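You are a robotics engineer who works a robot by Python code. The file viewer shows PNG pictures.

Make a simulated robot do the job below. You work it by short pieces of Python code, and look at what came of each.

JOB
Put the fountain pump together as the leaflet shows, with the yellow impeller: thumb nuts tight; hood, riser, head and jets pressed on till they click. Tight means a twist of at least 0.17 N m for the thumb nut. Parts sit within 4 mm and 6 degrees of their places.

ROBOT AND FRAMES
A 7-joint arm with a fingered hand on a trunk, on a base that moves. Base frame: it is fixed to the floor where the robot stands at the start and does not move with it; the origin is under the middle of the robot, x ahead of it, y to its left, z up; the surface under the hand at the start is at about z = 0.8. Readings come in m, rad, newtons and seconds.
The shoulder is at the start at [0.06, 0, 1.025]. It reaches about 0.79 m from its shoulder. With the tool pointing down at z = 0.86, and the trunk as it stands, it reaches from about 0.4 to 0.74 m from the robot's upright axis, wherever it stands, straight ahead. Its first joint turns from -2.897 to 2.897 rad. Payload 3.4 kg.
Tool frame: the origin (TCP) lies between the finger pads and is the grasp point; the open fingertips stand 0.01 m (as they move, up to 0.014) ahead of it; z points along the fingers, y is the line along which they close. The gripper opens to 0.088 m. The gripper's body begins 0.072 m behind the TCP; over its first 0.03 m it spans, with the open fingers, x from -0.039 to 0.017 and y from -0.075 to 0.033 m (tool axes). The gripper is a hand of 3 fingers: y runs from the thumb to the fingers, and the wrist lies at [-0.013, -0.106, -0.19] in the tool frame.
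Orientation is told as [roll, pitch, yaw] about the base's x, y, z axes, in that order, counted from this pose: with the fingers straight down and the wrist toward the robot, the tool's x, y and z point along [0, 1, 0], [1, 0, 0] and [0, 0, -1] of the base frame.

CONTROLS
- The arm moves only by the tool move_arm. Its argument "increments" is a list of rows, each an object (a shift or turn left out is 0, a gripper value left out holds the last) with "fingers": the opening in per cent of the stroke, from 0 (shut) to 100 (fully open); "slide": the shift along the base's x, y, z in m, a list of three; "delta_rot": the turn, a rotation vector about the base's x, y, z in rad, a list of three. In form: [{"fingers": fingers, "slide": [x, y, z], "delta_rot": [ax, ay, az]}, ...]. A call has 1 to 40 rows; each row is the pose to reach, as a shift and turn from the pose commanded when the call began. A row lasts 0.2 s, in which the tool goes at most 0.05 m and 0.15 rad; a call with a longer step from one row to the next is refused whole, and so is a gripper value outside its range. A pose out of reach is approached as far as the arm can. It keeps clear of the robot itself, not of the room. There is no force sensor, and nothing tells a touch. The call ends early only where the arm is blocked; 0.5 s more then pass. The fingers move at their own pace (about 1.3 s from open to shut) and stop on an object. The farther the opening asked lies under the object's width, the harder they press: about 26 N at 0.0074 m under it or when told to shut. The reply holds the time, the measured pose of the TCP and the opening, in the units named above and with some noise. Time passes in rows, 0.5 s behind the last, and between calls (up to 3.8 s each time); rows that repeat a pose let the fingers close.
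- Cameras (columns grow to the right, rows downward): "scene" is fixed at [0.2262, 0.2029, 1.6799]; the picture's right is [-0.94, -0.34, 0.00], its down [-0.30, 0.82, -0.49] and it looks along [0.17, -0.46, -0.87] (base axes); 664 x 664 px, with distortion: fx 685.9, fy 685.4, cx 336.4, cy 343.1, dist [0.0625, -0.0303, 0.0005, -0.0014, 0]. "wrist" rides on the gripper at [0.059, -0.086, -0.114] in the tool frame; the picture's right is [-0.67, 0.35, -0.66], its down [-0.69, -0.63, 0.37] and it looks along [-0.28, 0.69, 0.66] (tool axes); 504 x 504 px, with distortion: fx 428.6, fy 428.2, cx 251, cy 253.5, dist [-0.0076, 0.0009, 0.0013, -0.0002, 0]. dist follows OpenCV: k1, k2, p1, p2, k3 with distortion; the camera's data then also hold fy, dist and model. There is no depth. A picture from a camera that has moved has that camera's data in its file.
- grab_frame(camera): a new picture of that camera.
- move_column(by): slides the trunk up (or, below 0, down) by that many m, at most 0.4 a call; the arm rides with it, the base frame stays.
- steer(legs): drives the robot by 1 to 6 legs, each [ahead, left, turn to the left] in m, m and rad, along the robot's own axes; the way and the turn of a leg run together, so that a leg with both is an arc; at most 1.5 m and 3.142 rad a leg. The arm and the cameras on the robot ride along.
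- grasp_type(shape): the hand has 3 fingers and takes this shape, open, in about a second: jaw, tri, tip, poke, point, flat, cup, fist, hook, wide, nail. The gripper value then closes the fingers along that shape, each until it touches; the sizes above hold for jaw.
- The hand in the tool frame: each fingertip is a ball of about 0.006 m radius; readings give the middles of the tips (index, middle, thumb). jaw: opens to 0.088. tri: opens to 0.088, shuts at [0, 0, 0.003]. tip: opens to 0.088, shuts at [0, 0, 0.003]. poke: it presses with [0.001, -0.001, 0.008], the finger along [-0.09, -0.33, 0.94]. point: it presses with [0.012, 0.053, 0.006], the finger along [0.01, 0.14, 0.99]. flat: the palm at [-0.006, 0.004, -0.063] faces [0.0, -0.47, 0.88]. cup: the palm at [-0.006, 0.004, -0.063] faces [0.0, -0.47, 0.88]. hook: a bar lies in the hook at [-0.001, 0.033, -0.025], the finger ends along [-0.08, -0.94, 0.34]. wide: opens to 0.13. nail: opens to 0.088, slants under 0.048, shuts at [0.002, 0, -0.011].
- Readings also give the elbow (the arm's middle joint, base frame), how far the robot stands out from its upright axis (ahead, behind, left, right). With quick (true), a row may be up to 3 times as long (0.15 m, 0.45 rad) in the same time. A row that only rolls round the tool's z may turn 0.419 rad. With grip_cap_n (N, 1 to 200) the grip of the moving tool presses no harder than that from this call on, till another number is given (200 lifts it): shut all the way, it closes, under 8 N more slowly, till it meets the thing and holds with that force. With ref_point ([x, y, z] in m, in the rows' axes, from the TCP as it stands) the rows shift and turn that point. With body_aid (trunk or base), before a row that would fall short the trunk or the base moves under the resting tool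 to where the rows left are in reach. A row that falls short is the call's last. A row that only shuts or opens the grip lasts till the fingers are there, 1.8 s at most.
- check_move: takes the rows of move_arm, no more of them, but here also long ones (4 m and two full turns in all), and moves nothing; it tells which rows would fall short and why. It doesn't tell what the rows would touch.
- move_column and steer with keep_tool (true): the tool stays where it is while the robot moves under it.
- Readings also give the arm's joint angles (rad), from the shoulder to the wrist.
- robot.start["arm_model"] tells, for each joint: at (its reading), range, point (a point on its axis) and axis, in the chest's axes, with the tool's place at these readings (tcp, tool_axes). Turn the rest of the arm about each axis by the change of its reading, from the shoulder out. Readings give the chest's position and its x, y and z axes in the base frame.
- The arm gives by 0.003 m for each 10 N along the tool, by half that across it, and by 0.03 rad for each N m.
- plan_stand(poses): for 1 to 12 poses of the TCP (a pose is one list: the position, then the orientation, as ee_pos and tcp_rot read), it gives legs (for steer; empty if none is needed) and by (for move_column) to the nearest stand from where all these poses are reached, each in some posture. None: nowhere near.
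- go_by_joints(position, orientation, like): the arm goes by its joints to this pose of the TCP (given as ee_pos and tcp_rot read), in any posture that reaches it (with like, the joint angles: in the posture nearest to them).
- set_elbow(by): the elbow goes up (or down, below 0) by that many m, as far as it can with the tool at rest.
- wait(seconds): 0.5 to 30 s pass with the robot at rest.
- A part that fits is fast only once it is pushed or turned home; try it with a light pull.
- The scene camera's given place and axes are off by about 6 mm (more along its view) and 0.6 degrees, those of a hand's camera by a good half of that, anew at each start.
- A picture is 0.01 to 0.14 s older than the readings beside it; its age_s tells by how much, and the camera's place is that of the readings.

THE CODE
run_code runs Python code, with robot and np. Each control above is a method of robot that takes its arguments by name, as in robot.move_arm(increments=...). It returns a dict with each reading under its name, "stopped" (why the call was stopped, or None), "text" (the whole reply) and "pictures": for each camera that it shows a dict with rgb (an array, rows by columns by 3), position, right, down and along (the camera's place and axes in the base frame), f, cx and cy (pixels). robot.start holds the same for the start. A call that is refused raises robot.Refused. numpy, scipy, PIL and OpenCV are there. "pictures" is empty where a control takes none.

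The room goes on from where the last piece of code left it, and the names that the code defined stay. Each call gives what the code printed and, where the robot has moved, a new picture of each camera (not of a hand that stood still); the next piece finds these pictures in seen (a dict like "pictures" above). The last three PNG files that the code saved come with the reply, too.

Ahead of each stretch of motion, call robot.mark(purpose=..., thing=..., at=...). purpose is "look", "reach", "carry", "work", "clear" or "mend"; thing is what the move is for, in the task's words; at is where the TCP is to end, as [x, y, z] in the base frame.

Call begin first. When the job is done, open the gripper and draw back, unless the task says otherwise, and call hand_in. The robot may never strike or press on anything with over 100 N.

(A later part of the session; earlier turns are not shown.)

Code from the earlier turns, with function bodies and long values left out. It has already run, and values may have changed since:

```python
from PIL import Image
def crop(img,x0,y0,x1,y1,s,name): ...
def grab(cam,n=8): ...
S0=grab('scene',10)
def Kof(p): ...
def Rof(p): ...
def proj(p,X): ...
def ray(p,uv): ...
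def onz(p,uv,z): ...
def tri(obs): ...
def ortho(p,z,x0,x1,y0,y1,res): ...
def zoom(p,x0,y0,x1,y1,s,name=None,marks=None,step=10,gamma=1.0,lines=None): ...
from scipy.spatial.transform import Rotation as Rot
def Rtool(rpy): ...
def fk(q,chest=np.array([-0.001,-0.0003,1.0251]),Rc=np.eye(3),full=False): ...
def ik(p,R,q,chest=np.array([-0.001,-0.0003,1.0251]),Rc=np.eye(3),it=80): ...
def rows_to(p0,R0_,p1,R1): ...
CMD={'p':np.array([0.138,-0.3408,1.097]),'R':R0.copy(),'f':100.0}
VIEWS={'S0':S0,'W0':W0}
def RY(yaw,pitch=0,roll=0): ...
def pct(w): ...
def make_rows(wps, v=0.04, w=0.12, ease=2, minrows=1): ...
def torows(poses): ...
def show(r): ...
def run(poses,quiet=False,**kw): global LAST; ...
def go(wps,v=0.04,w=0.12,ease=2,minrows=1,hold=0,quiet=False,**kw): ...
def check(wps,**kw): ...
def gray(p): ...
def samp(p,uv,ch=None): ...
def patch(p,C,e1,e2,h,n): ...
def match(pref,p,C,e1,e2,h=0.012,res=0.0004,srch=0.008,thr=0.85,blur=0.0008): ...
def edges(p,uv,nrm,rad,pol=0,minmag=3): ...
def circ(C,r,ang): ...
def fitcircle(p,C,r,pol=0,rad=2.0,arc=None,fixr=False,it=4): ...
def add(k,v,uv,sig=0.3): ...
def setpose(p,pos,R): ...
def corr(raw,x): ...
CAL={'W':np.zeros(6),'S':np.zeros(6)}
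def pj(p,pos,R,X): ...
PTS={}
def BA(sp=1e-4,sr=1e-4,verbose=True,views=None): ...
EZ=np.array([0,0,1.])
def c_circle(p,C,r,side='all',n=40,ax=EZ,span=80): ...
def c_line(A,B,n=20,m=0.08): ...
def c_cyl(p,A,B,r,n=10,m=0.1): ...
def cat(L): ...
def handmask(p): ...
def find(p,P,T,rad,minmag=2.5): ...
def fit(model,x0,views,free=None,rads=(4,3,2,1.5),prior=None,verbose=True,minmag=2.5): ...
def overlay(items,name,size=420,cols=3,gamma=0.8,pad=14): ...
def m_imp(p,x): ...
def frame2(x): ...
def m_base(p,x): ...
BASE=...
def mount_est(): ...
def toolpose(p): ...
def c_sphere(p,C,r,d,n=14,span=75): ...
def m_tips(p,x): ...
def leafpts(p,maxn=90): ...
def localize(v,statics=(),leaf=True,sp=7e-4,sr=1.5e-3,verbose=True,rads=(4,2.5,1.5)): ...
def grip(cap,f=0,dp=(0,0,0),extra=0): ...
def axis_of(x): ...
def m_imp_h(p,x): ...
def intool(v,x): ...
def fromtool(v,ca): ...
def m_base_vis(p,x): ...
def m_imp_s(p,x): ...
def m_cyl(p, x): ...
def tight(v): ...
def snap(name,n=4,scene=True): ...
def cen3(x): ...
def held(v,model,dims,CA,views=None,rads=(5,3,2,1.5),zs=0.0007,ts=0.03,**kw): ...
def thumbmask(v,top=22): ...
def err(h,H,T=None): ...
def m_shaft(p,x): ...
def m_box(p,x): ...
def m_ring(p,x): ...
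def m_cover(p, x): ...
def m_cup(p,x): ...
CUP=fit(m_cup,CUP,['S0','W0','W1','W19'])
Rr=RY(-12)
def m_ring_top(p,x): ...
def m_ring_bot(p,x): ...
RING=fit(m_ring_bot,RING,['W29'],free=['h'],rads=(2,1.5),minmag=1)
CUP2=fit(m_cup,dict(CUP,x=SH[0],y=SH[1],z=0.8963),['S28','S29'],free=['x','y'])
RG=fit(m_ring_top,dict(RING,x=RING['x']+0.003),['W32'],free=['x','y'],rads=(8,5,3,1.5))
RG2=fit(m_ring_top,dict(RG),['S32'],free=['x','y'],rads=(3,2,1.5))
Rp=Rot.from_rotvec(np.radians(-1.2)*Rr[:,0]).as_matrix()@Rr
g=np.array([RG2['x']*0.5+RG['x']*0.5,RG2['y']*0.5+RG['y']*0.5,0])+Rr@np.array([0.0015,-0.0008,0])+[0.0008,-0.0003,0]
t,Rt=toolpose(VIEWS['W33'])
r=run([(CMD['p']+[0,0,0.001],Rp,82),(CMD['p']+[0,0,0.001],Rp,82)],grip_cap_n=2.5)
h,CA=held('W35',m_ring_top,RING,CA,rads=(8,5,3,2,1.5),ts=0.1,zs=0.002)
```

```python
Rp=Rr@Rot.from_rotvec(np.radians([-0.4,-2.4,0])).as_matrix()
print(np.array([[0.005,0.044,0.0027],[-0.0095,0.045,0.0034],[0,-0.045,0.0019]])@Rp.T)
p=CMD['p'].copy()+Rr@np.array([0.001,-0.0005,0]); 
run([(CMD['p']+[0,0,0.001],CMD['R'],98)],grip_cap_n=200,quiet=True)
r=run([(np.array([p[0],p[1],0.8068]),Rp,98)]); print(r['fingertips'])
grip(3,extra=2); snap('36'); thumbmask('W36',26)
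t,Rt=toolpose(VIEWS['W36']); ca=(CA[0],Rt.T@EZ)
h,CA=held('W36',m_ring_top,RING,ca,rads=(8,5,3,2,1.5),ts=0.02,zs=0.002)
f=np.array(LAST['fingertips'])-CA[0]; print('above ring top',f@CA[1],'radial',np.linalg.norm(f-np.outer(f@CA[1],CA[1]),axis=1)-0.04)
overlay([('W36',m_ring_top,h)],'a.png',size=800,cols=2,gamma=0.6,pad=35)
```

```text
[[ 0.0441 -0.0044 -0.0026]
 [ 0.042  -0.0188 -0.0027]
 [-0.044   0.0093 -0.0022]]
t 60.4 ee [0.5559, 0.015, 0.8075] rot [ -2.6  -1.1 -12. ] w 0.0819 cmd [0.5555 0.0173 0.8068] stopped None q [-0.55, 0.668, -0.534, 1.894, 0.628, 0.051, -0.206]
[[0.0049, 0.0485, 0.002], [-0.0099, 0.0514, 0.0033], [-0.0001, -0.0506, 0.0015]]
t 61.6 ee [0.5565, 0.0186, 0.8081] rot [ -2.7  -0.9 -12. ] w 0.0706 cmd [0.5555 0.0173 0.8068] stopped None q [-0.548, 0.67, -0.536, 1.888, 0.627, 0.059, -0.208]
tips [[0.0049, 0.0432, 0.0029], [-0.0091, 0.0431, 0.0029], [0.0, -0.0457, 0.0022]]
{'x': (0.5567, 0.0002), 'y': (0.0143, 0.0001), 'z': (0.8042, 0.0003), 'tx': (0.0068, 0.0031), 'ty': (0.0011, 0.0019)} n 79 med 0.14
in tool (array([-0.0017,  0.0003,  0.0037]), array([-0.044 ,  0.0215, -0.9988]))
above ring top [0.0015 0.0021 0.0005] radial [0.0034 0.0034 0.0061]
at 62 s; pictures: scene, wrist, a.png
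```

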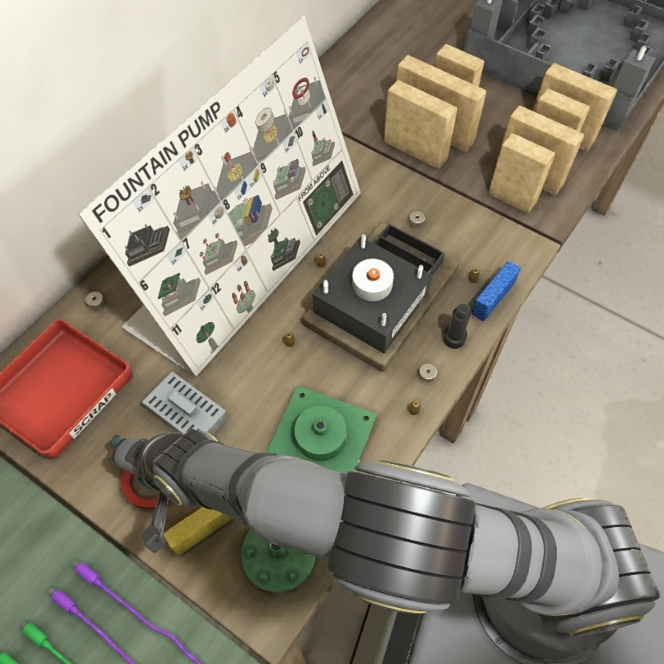

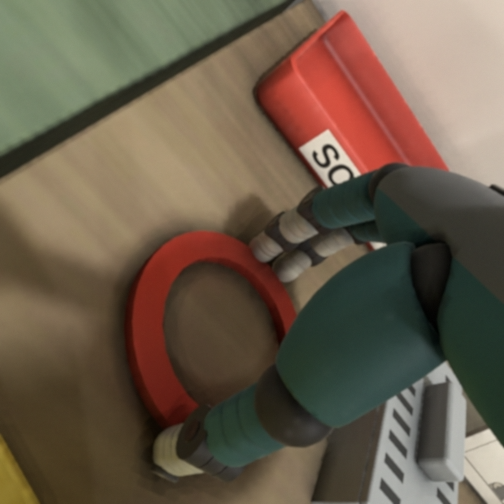

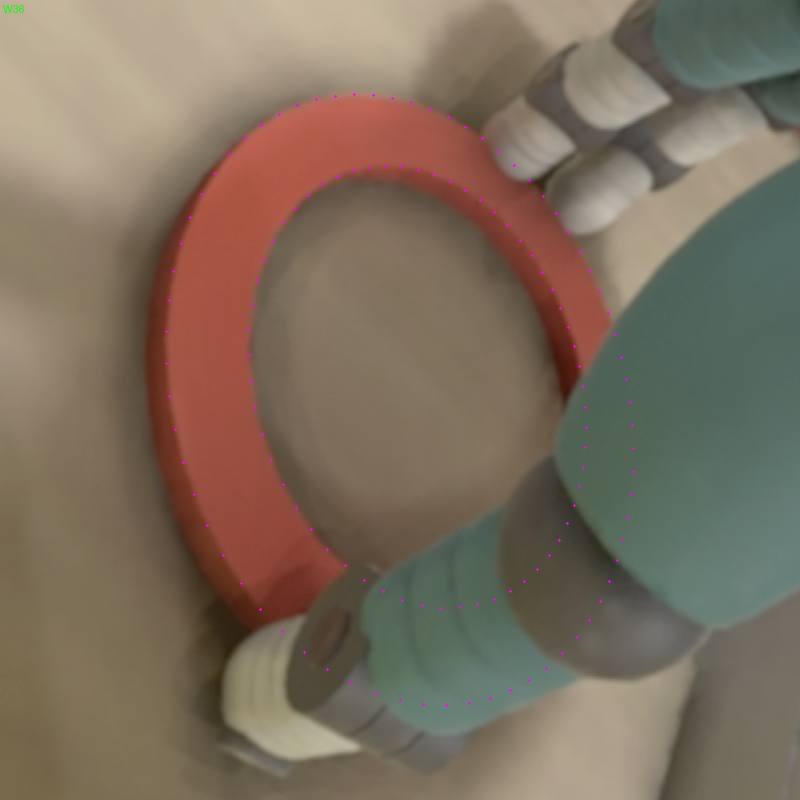

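```python
robot.mark(purpose='carry',thing='red seal ring',at=[0.368,-0.329,0.884])
p=CMD['p'].copy()
run([(p+[0,0,dz],Rp,0) for dz in (0.0008,0.0015,0.002,0.003,0.005,0.008,0.012,0.016)])
snap('37'); thumbmask('W37',26)
h,CA2=held('W37',m_ring_top,RING,CA,rads=(10,6,3,2,1.5),ts=0.2,zs=0.004); print(LAST['fingertips'])
f=np.array(LAST['fingertips'])-CA2[0]; print('above ring top',f@CA2[1],'radial',np.linalg.norm(f-np.outer(f@CA2[1],CA2[1]),axis=1)-0.04)
overlay([('W37',m_ring_top,h)],'a.png',size=640,cols=2,gamma=0.6,pad=35)
```

```text
t 63.8 ee [0.5556, 0.018, 0.8226] rot [ -2.6  -0.5 -12. ] w 0.0721 cmd [0.5555 0.0173 0.8228] stopped None q [-0.602, 0.644, -0.599, 1.894, 0.618, 0.105, -0.19]
{'x': (0.5541, 0.0002), 'y': (0.0142, 0.0002), 'z': (0.8177, 0.0004), 'tx': (0.0305, 0.0037), 'ty': (0.035, 0.0025)} n 71 med 0.18
in tool (array([-0.0015, -0.0006,  0.0046]), array([-0.0068,  0.0317, -0.9995]))
[[0.0042, 0.0398, 0.0022], [-0.0091, 0.0422, 0.0028], [-0.0006, -0.0453, 0.0022]]
above ring top [0.0036 0.0032 0.001 ] radial [0.0007 0.0034 0.0048]
at 64 s; pictures: scene, wrist, a.png
```

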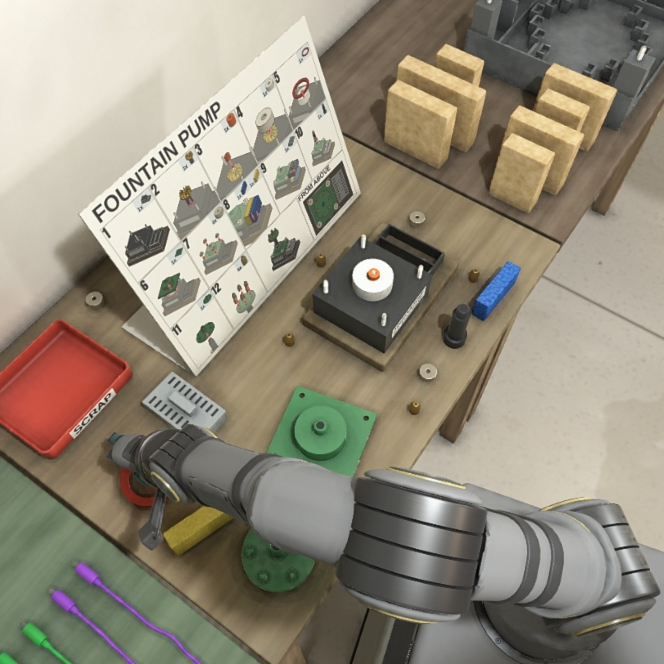

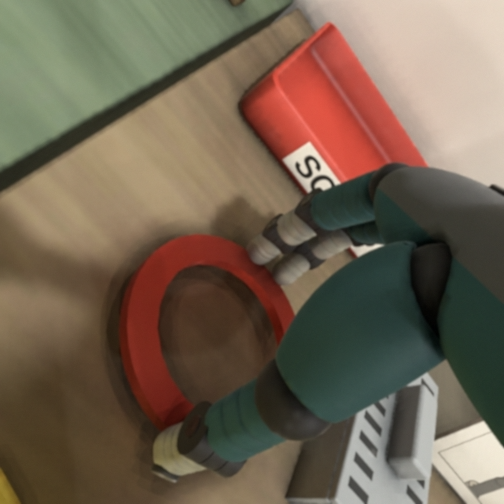

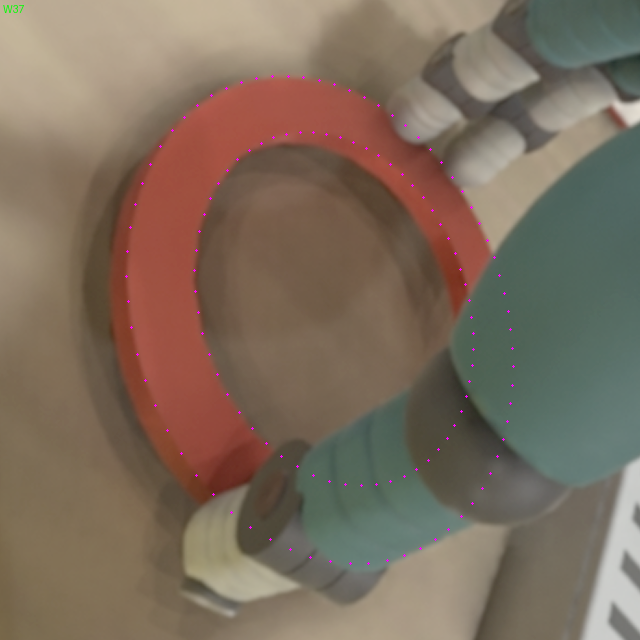

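```python
LAST=robot.wait(seconds=2); print(LAST['fingertips'],LAST['gripper_width'])
snap('38'); thumbmask('W38',26)
h,CA3=held('W38',m_ring_top,RING,CA2,rads=(10,6,3,2,1.5),ts=0.2,zs=0.004)
f=np.array(LAST['fingertips'])-CA3[0]; print('above ring top',f@CA3[1],'radial',np.linalg.norm(f-np.outer(f@CA3[1],CA3[1]),axis=1)-0.04)
im=Image.new('RGB',(1500,500))
for i,v in enumerate(['W36','W37','W38']): im.paste(zoom(VIEWS[v],225,205,325,305,5,gamma=0.6),(500*i,0))
im.save('a.png')
```

```text
[[0.0042, 0.0398, 0.0022], [-0.0091, 0.0422, 0.0028], [-0.0006, -0.0453, 0.0022]] 0.0721
{'x': (0.5545, 0.0003), 'y': (0.0139, 0.0002), 'z': (0.8179, 0.0004), 'tx': (0.028, 0.0038), 'ty': (0.0357, 0.0026)} n 69 med 0.19
in tool (array([-0.0015, -0.0004,  0.0048]), array([-0.007 ,  0.0295, -0.9995]))
above ring top [0.0038 0.0033 0.0013] radial [0.0005 0.0032 0.005 ]
at 66 s; pictures: scene, wrist, a.png
```

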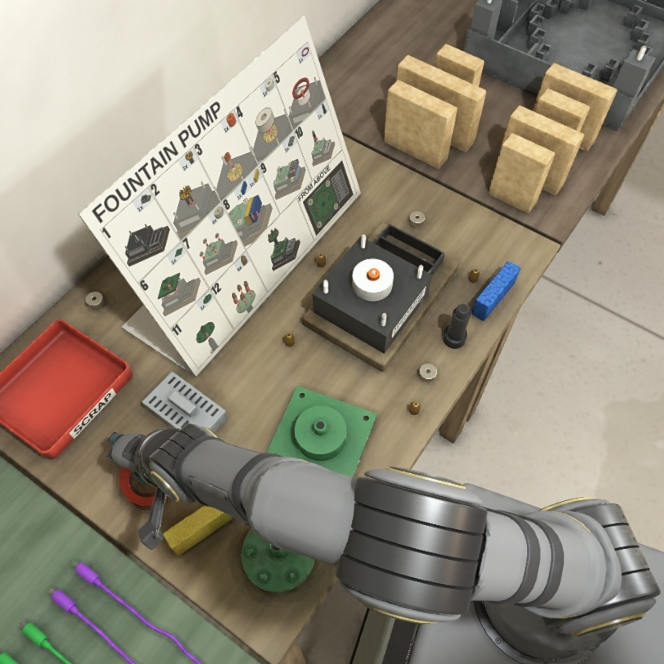

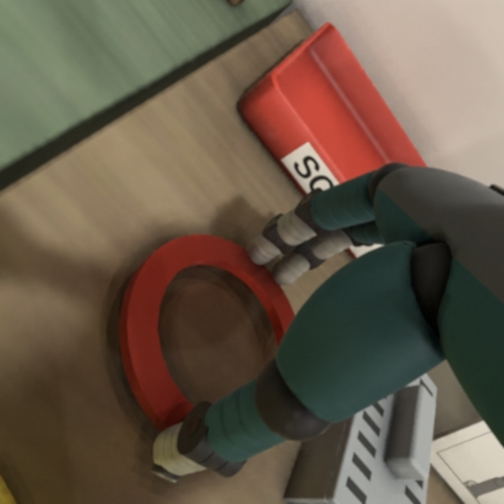

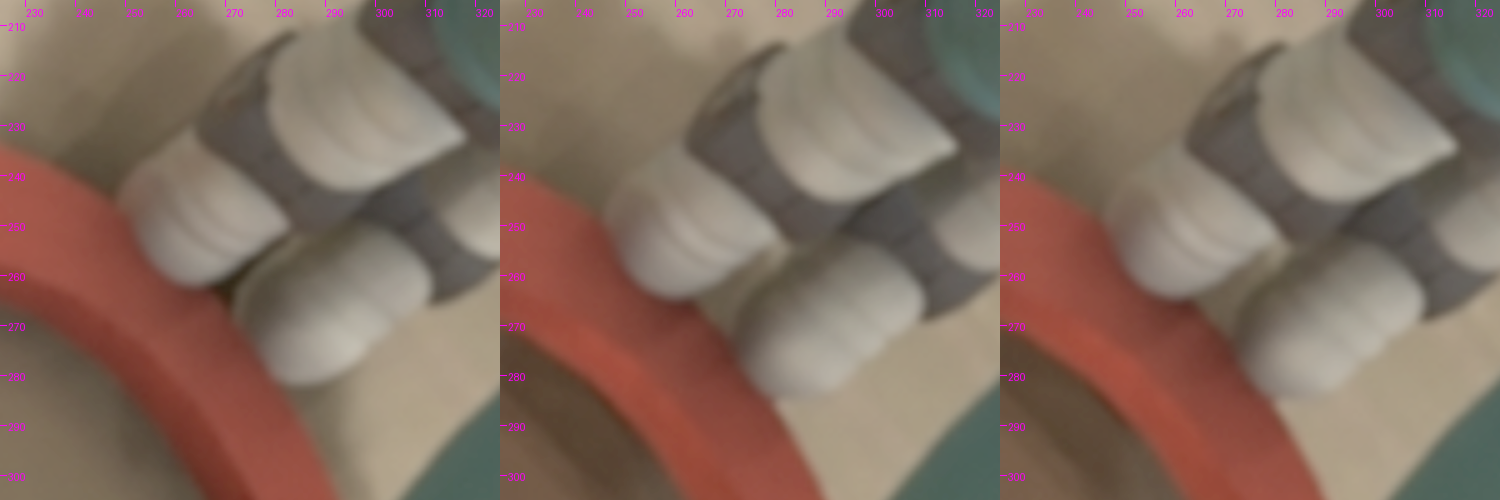

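```python
def level(Rn,axis_tool):
    a=Rn@axis_tool; v=np.cross(a,EZ); return Rot.from_rotvec(v/np.linalg.norm(v)*np.arcsin(np.linalg.norm(v))).as_matrix()@Rn
CA=CA3; R=level(RY(-14),CA[1])
CC=np.array([CUP2['x'],CUP2['y'],0])
tg=CC+EZ*0.9095-R@CA[0]; print(tg)
p=CMD['p']
go([(p+[-0.01,-0.012,0.06],Rp),((0.47,-0.14,0.93),R),((tg[0]+0.012,tg[1]+0.025,0.932),R),(tg,R)],v=0.024,ease=3)
snap('39'); thumbmask('W39',26); CUPS=dict(CUP,x=CUP2['x'],y=CUP2['y'],z=0.8963)
localize('W39',[(m_base_vis,BASE)])
h,CA=held('W39',m_ring_top,RING,CA,['W39','S39'],rads=(8,5,3,2,1.5),ts=0.1,zs=0.002)
def m_cuptop(p,x): return [c_circle(p,cen3(x),x['r'],n=60)]
CUPS=fit(m_cuptop,CUPS,['W39','S39','S29','S28'],free=['x','y','z','r'],rads=(3,2,1.5)); CC=np.array([CUPS['x'],CUPS['y'],0])
e=err(h,0.0044,CC)
overlay([(v,m_ring_top,h) for v in ['W39','S39']]+[(v,m_cuptop,CUPS) for v in ['W39','S39']],'a.png',size=600,cols=2,pad=25)
```

```text
[ 0.3717 -0.3291  0.9143]
t 70.7 ee [0.3736, -0.328, 0.9144] rot [ -0.8  -1.7 -13.9] w 0.0 cmd [ 0.3717 -0.3291  0.9143] stopped None q [0.288, 0.389, -0.801, 1.946, 1.222, 0.75, -1.623]
W39 leaf 86 edges 72 med 0.36 corr [-0.1 -0.8 -0.6 -1.  -1.7 -0.1] sd [0.16 0.14 0.08] tool [ 0.3731 -0.3279  0.9146] tool-cmd mm [1.4 1.2 0.2] deg [-0.33  0.01  0.08]
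{'x': (0.3713, 0.0001), 'y': (-0.3273, 0.0001), 'z': (0.9097, 0.0002), 'tx': (-0.1257, 0.004), 'ty': (0.0299, 0.004)} n 93 med 0.71
in tool (array([ 0.0002, -0.002 ,  0.0048]), array([-0.0138, -0.0976, -0.9951]))
{'x': (0.3711, 0.0001), 'y': (-0.3302, 0.0001), 'z': (0.8968, 0.0001), 'r': (0.0286, 0.0)} n 212 med 0.1
top err mm [0.19 2.92] z 0.9097 | bottom err mm [0.74 2.79] z 0.9053 tilt deg [-7.2  1.7]
at 71 s; pictures: scene, wrist, a.png
```

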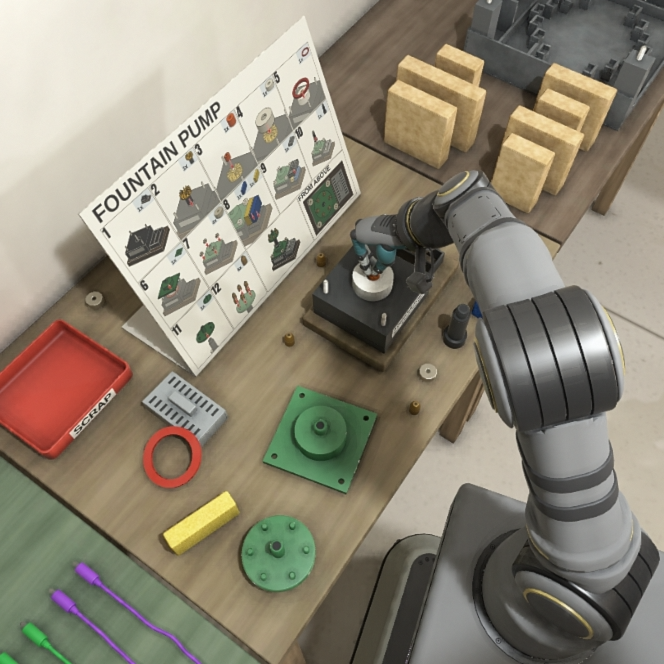

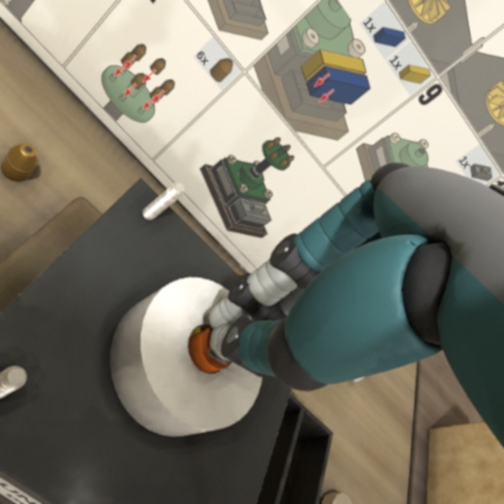

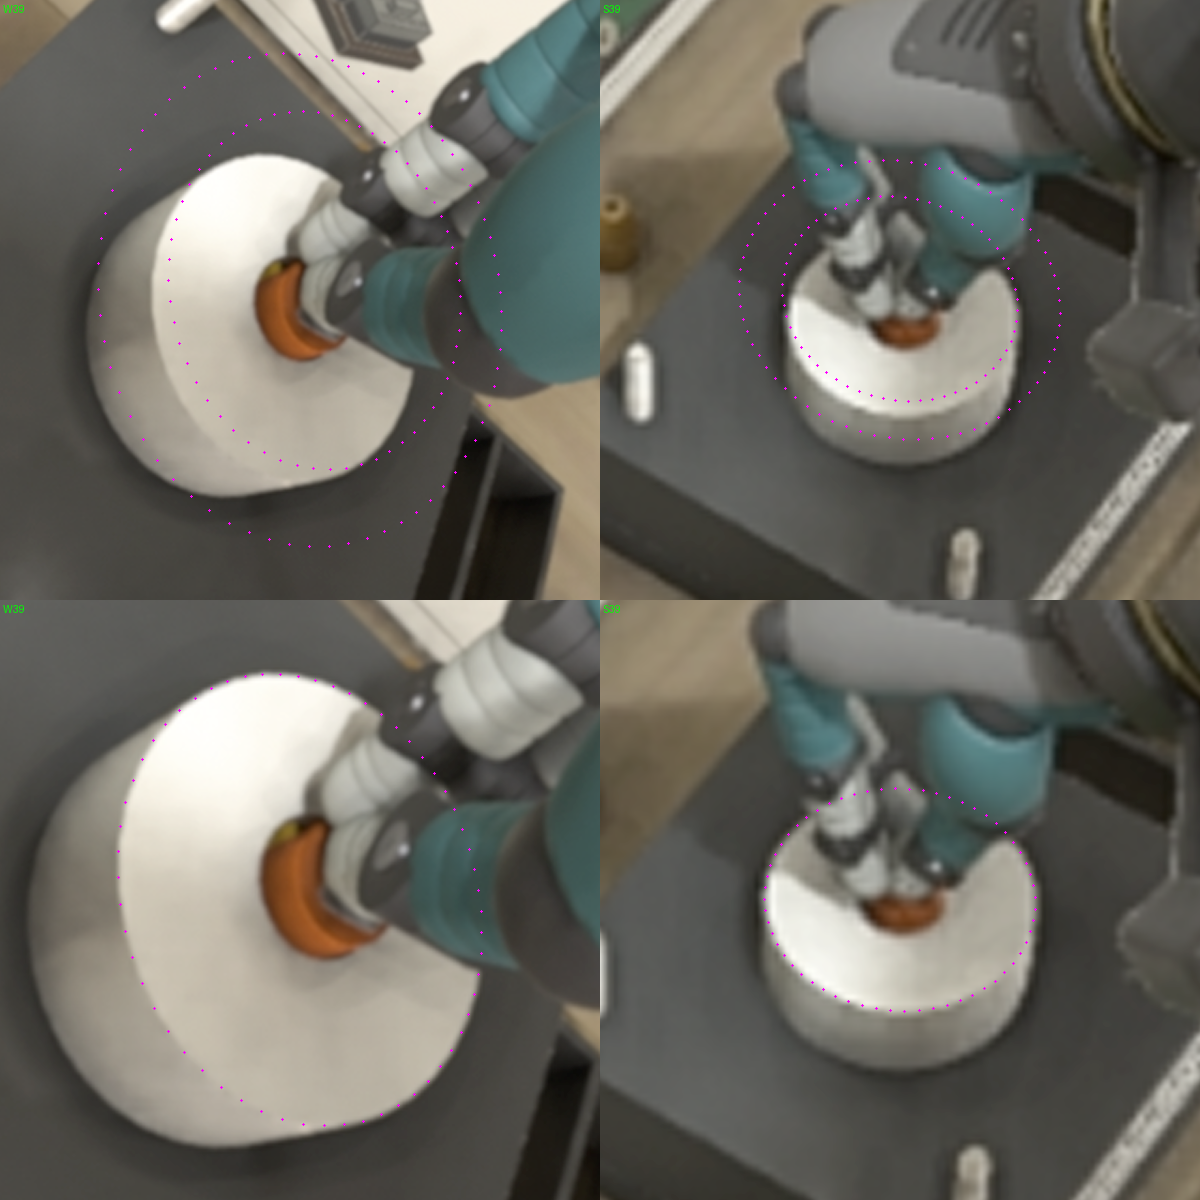

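```python
S=grab('scene',10); S['raw']=(np.array(S['position']),Rof(S)); setpose(S,*corr(S['raw'],CAL['S'])); VIEWS['Sr']=S
im=Image.new('RGB',(1440,980))
im.paste(zoom(S,120,360,240,500,6),(0,0)); im.paste(zoom(S0,120,360,240,500,6),(720,0)); im.save('a.png')
# hood model from the earlier pictures
X1,X2=PTS['hoodc'],PTS['hoodd']; print(X1,X2)
d=X2-X1; d[2]=0; L=np.linalg.norm(d); d/=L; n=np.array([-d[1],d[0],0]); c=(X1+X2)/2+n*0.028
HOOD=fit(m_box,dict(x=c[0],y=c[1],z=0.824,a=np.arctan2(d[1],d[0]),la=0.1,lb=0.056,h=0.024),['S0','W0','W1','W2','W3','W4','W5','W28'])
overlay([(v,m_box,HOOD) for v in ['S0','Sr','W1','W4','W5','W28']],'b.png',size=480)
```

```text
[ 0.4991 -0.097   0.8239] [ 0.5942 -0.1262  0.8237]
{'x': (0.5545, 0.0), 'y': (-0.086, 0.0), 'z': (0.8243, 0.0001), 'a': (-0.292, 0.0005), 'la': (0.0994, 0.0001), 'lb': (0.0543, 0.0), 'h': (0.0251, 0.0001)} n 614 med 0.16
at 71 s; pictures: a.png, b.png
```

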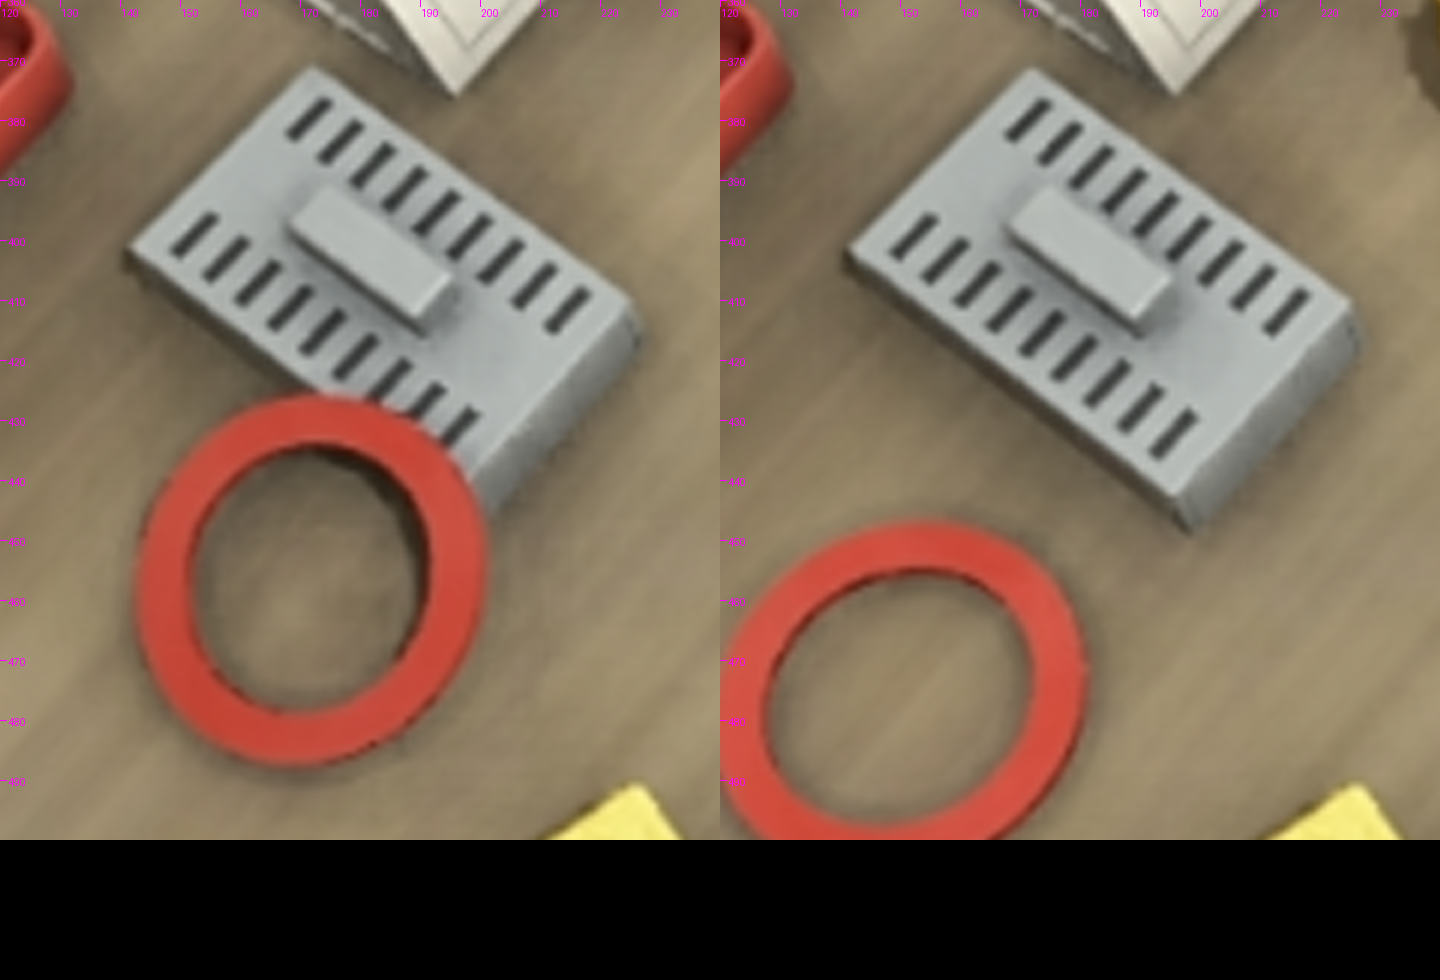

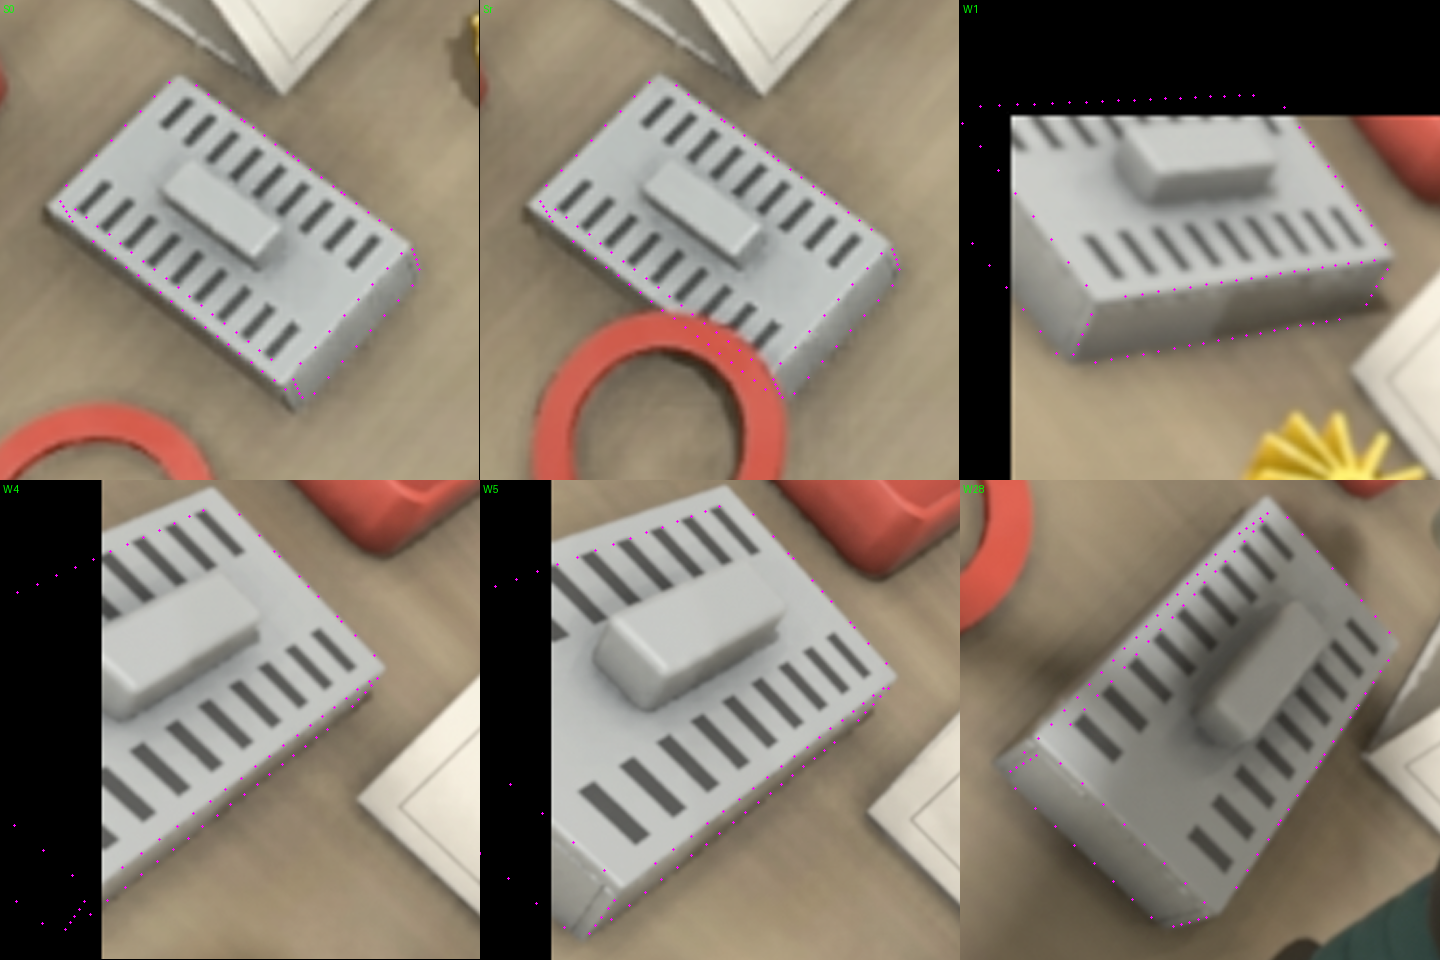

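```python
H2=dict(HOOD); H2['lb']=0.059; H2['x']+=0.0023*np.sin(0.292); H2['y']+=0.0023*np.cos(0.292)
HOOD=fit(m_box,H2,['S0','W0','W1','W2','W3','W4','W5','W28'],rads=(2.5,2,1.5))
def m_hoodtop(p,x):
    F=frame2(x); a,b,z=x['la']/2,x['lb']/2,x['z']; cs=[(a,b),(a,-b),(-a,-b),(-a,b)]
    return [c_line(F(*cs[i],z),F(*cs[(i+1)%4],z),16) for i in range(4)]
Hn=fit(m_hoodtop,HOOD,['Sr'],free=['x','y','a'],rads=(2,1.5)); Ho=fit(m_hoodtop,HOOD,['S0'],free=['x','y','a'],rads=(2,1.5))
X=onz(S,(171.7,456.3),0.8175); print(X)
RT=fit(m_ring_top,dict(RING,x=X[0],y=X[1],z=0.8175,tx=0.1,ty=0.33),['Sr'],free=['x','y','z','tx','ty'],prior={'z':(0.8175,0.002)})
a=axis_of(RT); lowz=RT['z']-0.04*np.hypot(a[0],a[1])-0.0044*a[2]; print('axis',a,np.degrees(np.arccos(a[2])),np.degrees(np.arctan2(a[1],a[0])),'lowest z',lowz)
overlay([('Sr',m_ring_top,RT),('W28',m_box,HOOD),('S0',m_box,HOOD)],'b.png',size=480)
```

```text
{'x': (0.5552, 0.0), 'y': (-0.0839, 0.0), 'z': (0.8242, 0.0), 'a': (-0.2918, 0.0005), 'la': (0.0995, 0.0001), 'lb': (0.0587, 0.0), 'h': (0.0252, 0.0001)} n 644 med 0.14
{'x': (0.5549, 0.0001), 'y': (-0.0841, 0.0001), 'a': (-0.2911, 0.0033)} n 59 med 0.16
{'x': (0.555, 0.0001), 'y': (-0.0837, 0.0001), 'a': (-0.292, 0.0027)} n 64 med 0.08
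[ 0.5388 -0.0156  0.8175]
{'x': (0.5396, 0.0005), 'y': (-0.0155, 0.0004), 'z': (0.818, 0.0014), 'tx': (0.1083, 0.0077), 'ty': (0.3612, 0.0094)} n 131 med 0.16
axis [0.1013 0.338  0.9357] 20.66069964136745 73.31505576780522 lowest z 0.799782044733179
at 71 s; pictures: b.png
```

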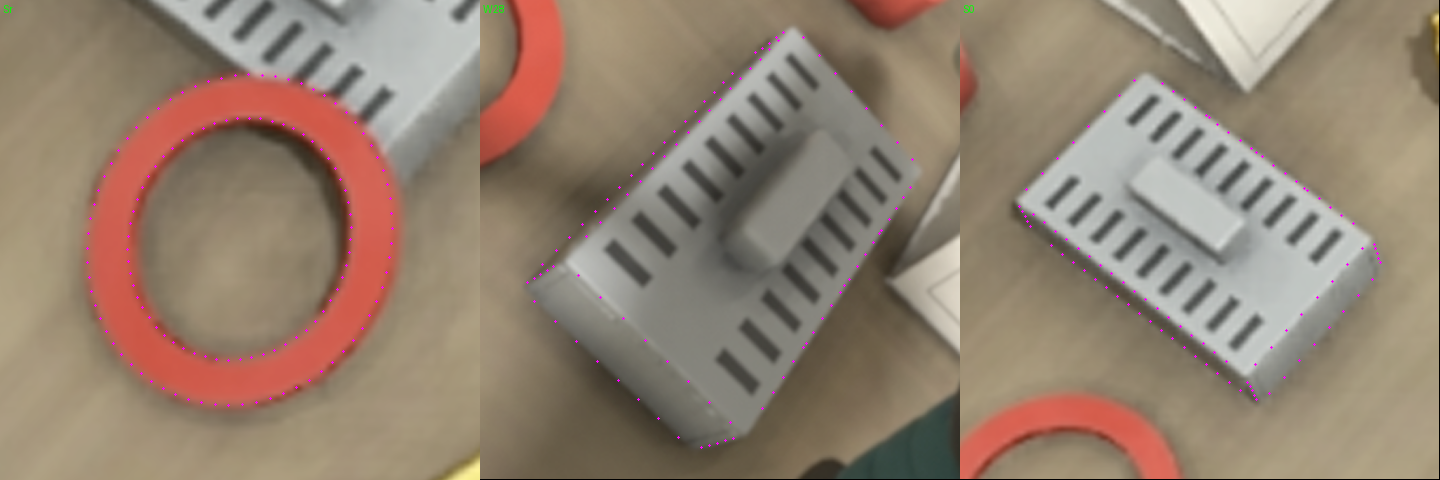

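```python
def Raxis(yaw,a):
    a=np.array(a)/np.linalg.norm(a); v=np.cross(EZ,a); return Rot.from_rotvec(v/np.linalg.norm(v)*np.arcsin(np.linalg.norm(v))).as_matrix()@RY(yaw)
Rg=Raxis(-16.7,a); CAg=np.array([-0.002,0.0,-0.0020])
g=cen3(RT)-Rg@CAg; pre=g+a*0.035
p=CMD['p']
wp=[(p+[0.002,0.004,0.025],RY(-14),15),((0.44,-0.18,0.95),Raxis(-15,(EZ+a)/2),70),((0.53,-0.03,0.90),Rg,100),(pre,Rg,100)]
check(wp+[(g,Rg)])
robot.mark(purpose='mend',thing='red seal ring',at=[float(q) for q in g])
go(wp,grip_cap_n=200); snap('40'); tight('W40')
localize('W40',[(m_hoodtop,HOOD)],leaf=False)
RT=fit(m_ring_top,RT,['Sr','W40'],free=['x','y','z','tx','ty'],rads=(6,4,2,1.5)); print(intool('W40',RT))
overlay([('W40',m_ring_top,RT),('W40',m_hoodtop,HOOD)],'b.png',size=600)
```

```text
every row is in reach
fingertips at the last pose, as now bent (base frame): [[0.544, -0.012, 0.81], [0.538, -0.023, 0.815], [0.535, -0.013, 0.813]]
t 73.8 ee [0.5414, -0.0024, 0.8471] rot [-20.8   0.  -16.7] w 0.0818 cmd [ 0.5435 -0.0025  0.8482] stopped None q [-0.867, 0.726, -0.815, 1.829, -0.297, 0.368, 0.73]
W40 leaf 0 edges 28 med 0.17 corr [ 0.   0.9 -0.1  0.9 -0.3 -1.3] sd [0.3  0.36 0.46] tool [ 0.5412 -0.0024  0.8455] tool-cmd mm [-2.3  0.1 -2.6] deg [-0.12  0.09 -0.09]
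{'x': (0.54, 0.0001), 'y': (-0.0155, 0.0001), 'z': (0.8179, 0.0001), 'tx': (0.115, 0.0022), 'ty': (0.3558, 0.0023)} n 221 med 0.21
(array([-0.0023,  0.0027,  0.0304]), array([-0.0054,  0.0061, -1.    ]))
at 74 s; pictures: scene, wrist, b.png
```

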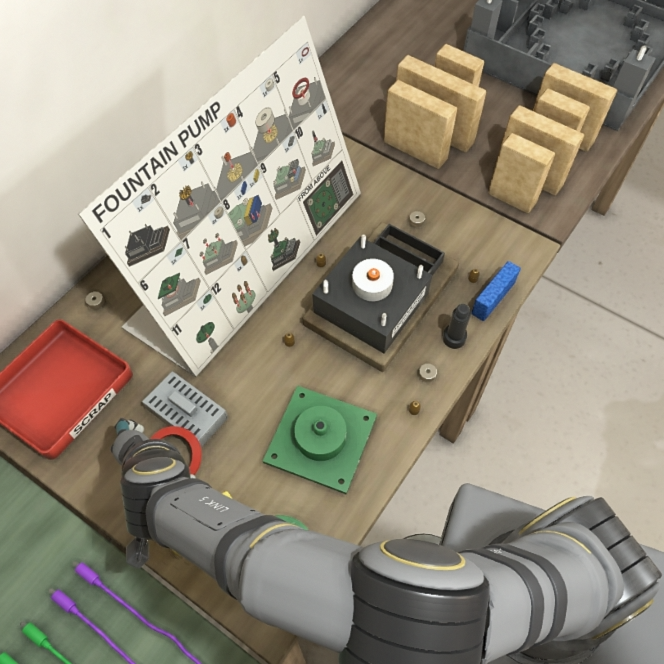

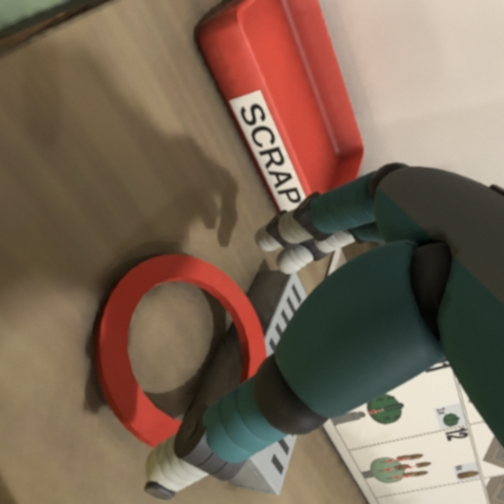

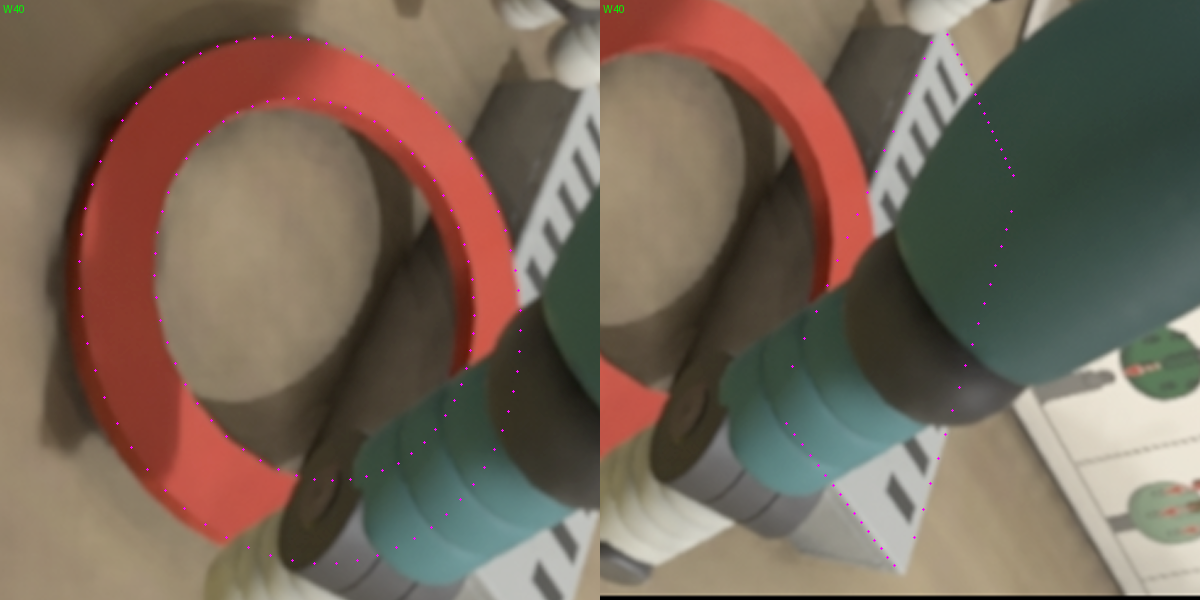

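```python
ca=intool('W40',RT); d=Rg@(ca[0]-np.array([-0.002,0.0,-0.002]))+np.array([-0.0008,0,-0.0008])
lat=d-a*(d@a); p=CMD['p']
go([(p+lat+a*(d@a)*0.45,Rg),(p+d,Rg)],v=0.01,ease=1)
snap('41'); thumbmask('W41',26)
h,CA=held('W41',m_ring_top,RING,intool('W41',RT),rads=(8,5,3,2,1.5),ts=0.02,zs=0.003); print(LAST['fingertips'])
overlay([('W41',m_ring_top,h)],'a.png',size=700,cols=2,gamma=0.7,pad=45)
```

```text
t 77.4 ee [0.5414, -0.0145, 0.8161] rot [-20.8   0.  -16.7] w 0.0818 cmd [ 0.5419 -0.0145  0.8172] stopped None q [-0.824, 0.801, -0.792, 1.834, -0.281, 0.286, 0.745]
{'x': (0.5396, 0.0002), 'y': (-0.0151, 0.0003), 'z': (0.8185, 0.0004), 'tx': (0.1077, 0.0043), 'ty': (0.359, 0.003)} n 70 med 0.18
in tool (array([-0.0018, -0.0006, -0.0003]), array([-0.0062, -0.001 , -1.    ]))
[[0.0052, 0.0489, 0.0024], [-0.0095, 0.0501, 0.0026], [0.0, -0.0502, 0.0006]]
at 78 s; pictures: scene, wrist, a.png
```

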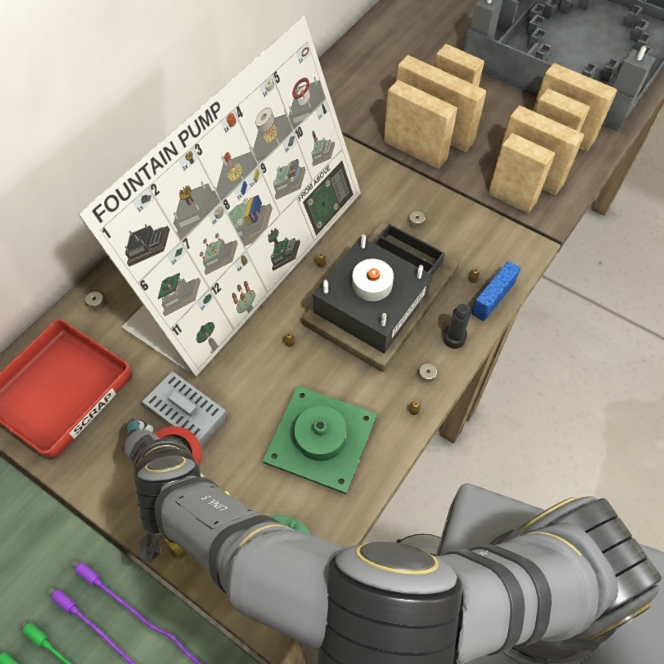

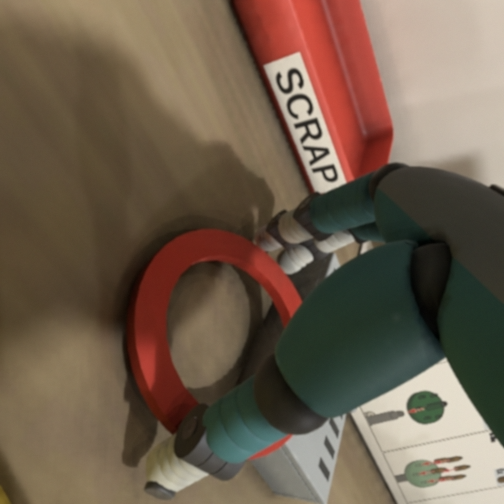

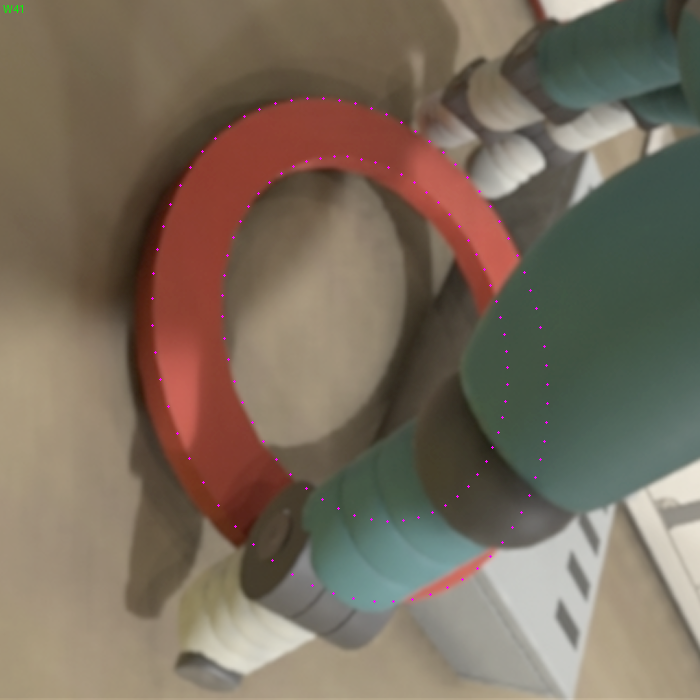

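```python
grip(5,dp=-a*0.002+Rg@np.array([0,-0.0005,0]),extra=1); snap('42'); thumbmask('W42',26)
h,CA=held('W42',m_ring_top,RING,(CA[0]+[0,0.0005,-0.002],CA[1]),rads=(8,5,3,2,1.5),ts=0.05,zs=0.003)
def rim(CA):
    f=np.array(LAST['fingertips'])-CA[0]; print('above ring top',f@CA[1],'radial',np.linalg.norm(f-np.outer(f@CA[1],CA[1]),axis=1)-0.04)
rim(CA)
robot.mark(purpose='carry',thing='red seal ring',at=[0.371,-0.329,0.885])
go([(CMD['p']+a*0.012+[0,0,0.018],Raxis(-16,a*0.8+EZ*0.2))],v=0.012,ease=1)
snap('43'); thumbmask('W43',26)
h2,CA=held('W43',m_ring_top,RING,CA,rads=(8,5,3,2,1.5),ts=0.1,zs=0.003); rim(CA)
overlay([('W42',m_ring_top,h),('W43',m_ring_top,h2)],'a.png',size=700,cols=2,gamma=0.7,pad=45)
```

```text
t 80.9 ee [0.5415, -0.0155, 0.8145] rot [-20.8   0.  -16.7] w 0.0739 cmd [ 0.5412 -0.015   0.8153] stopped None q [-0.824, 0.808, -0.794, 1.838, -0.281, 0.279, 0.749]
tips [[0.0053, 0.0454, 0.0032], [-0.009, 0.0442, 0.0033], [-0.0005, -0.0413, 0.0025]]
{'x': (0.542, 0.0003), 'y': (-0.0162, 0.0004), 'z': (0.8177, 0.0005), 'tx': (0.1811, 0.0046), 'ty': (0.3174, 0.0056)} n 58 med 0.31
in tool (array([-0.0015,  0.0003, -0.0032]), array([-0.0226,  0.0766, -0.9968]))
above ring top [-0.003  -0.0029 -0.0088] radial [0.006  0.0049 0.001 ]
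t 82.2 ee [0.5425, -0.0121, 0.8441] rot [-16.8   0.2 -16.3] w 0.0734 cmd [ 0.5424 -0.0109  0.8445] stopped None q [-0.78, 0.674, -0.763, 1.864, -0.279, 0.295, 0.682]
{'x': (0.5427, 0.0004), 'y': (-0.0118, 0.0005), 'z': (0.8468, 0.0006), 'tx': (0.1636, 0.0055), 'ty': (0.2565, 0.0049)} n 55 med 0.29
in tool (array([-0.0014, -0.0004, -0.0039]), array([-0.0078,  0.0781, -0.9969]))
above ring top [-0.0037 -0.0035 -0.0096] radial [0.0048 0.0042 0.0003]
at 82 s; pictures: scene, wrist, a.png
```

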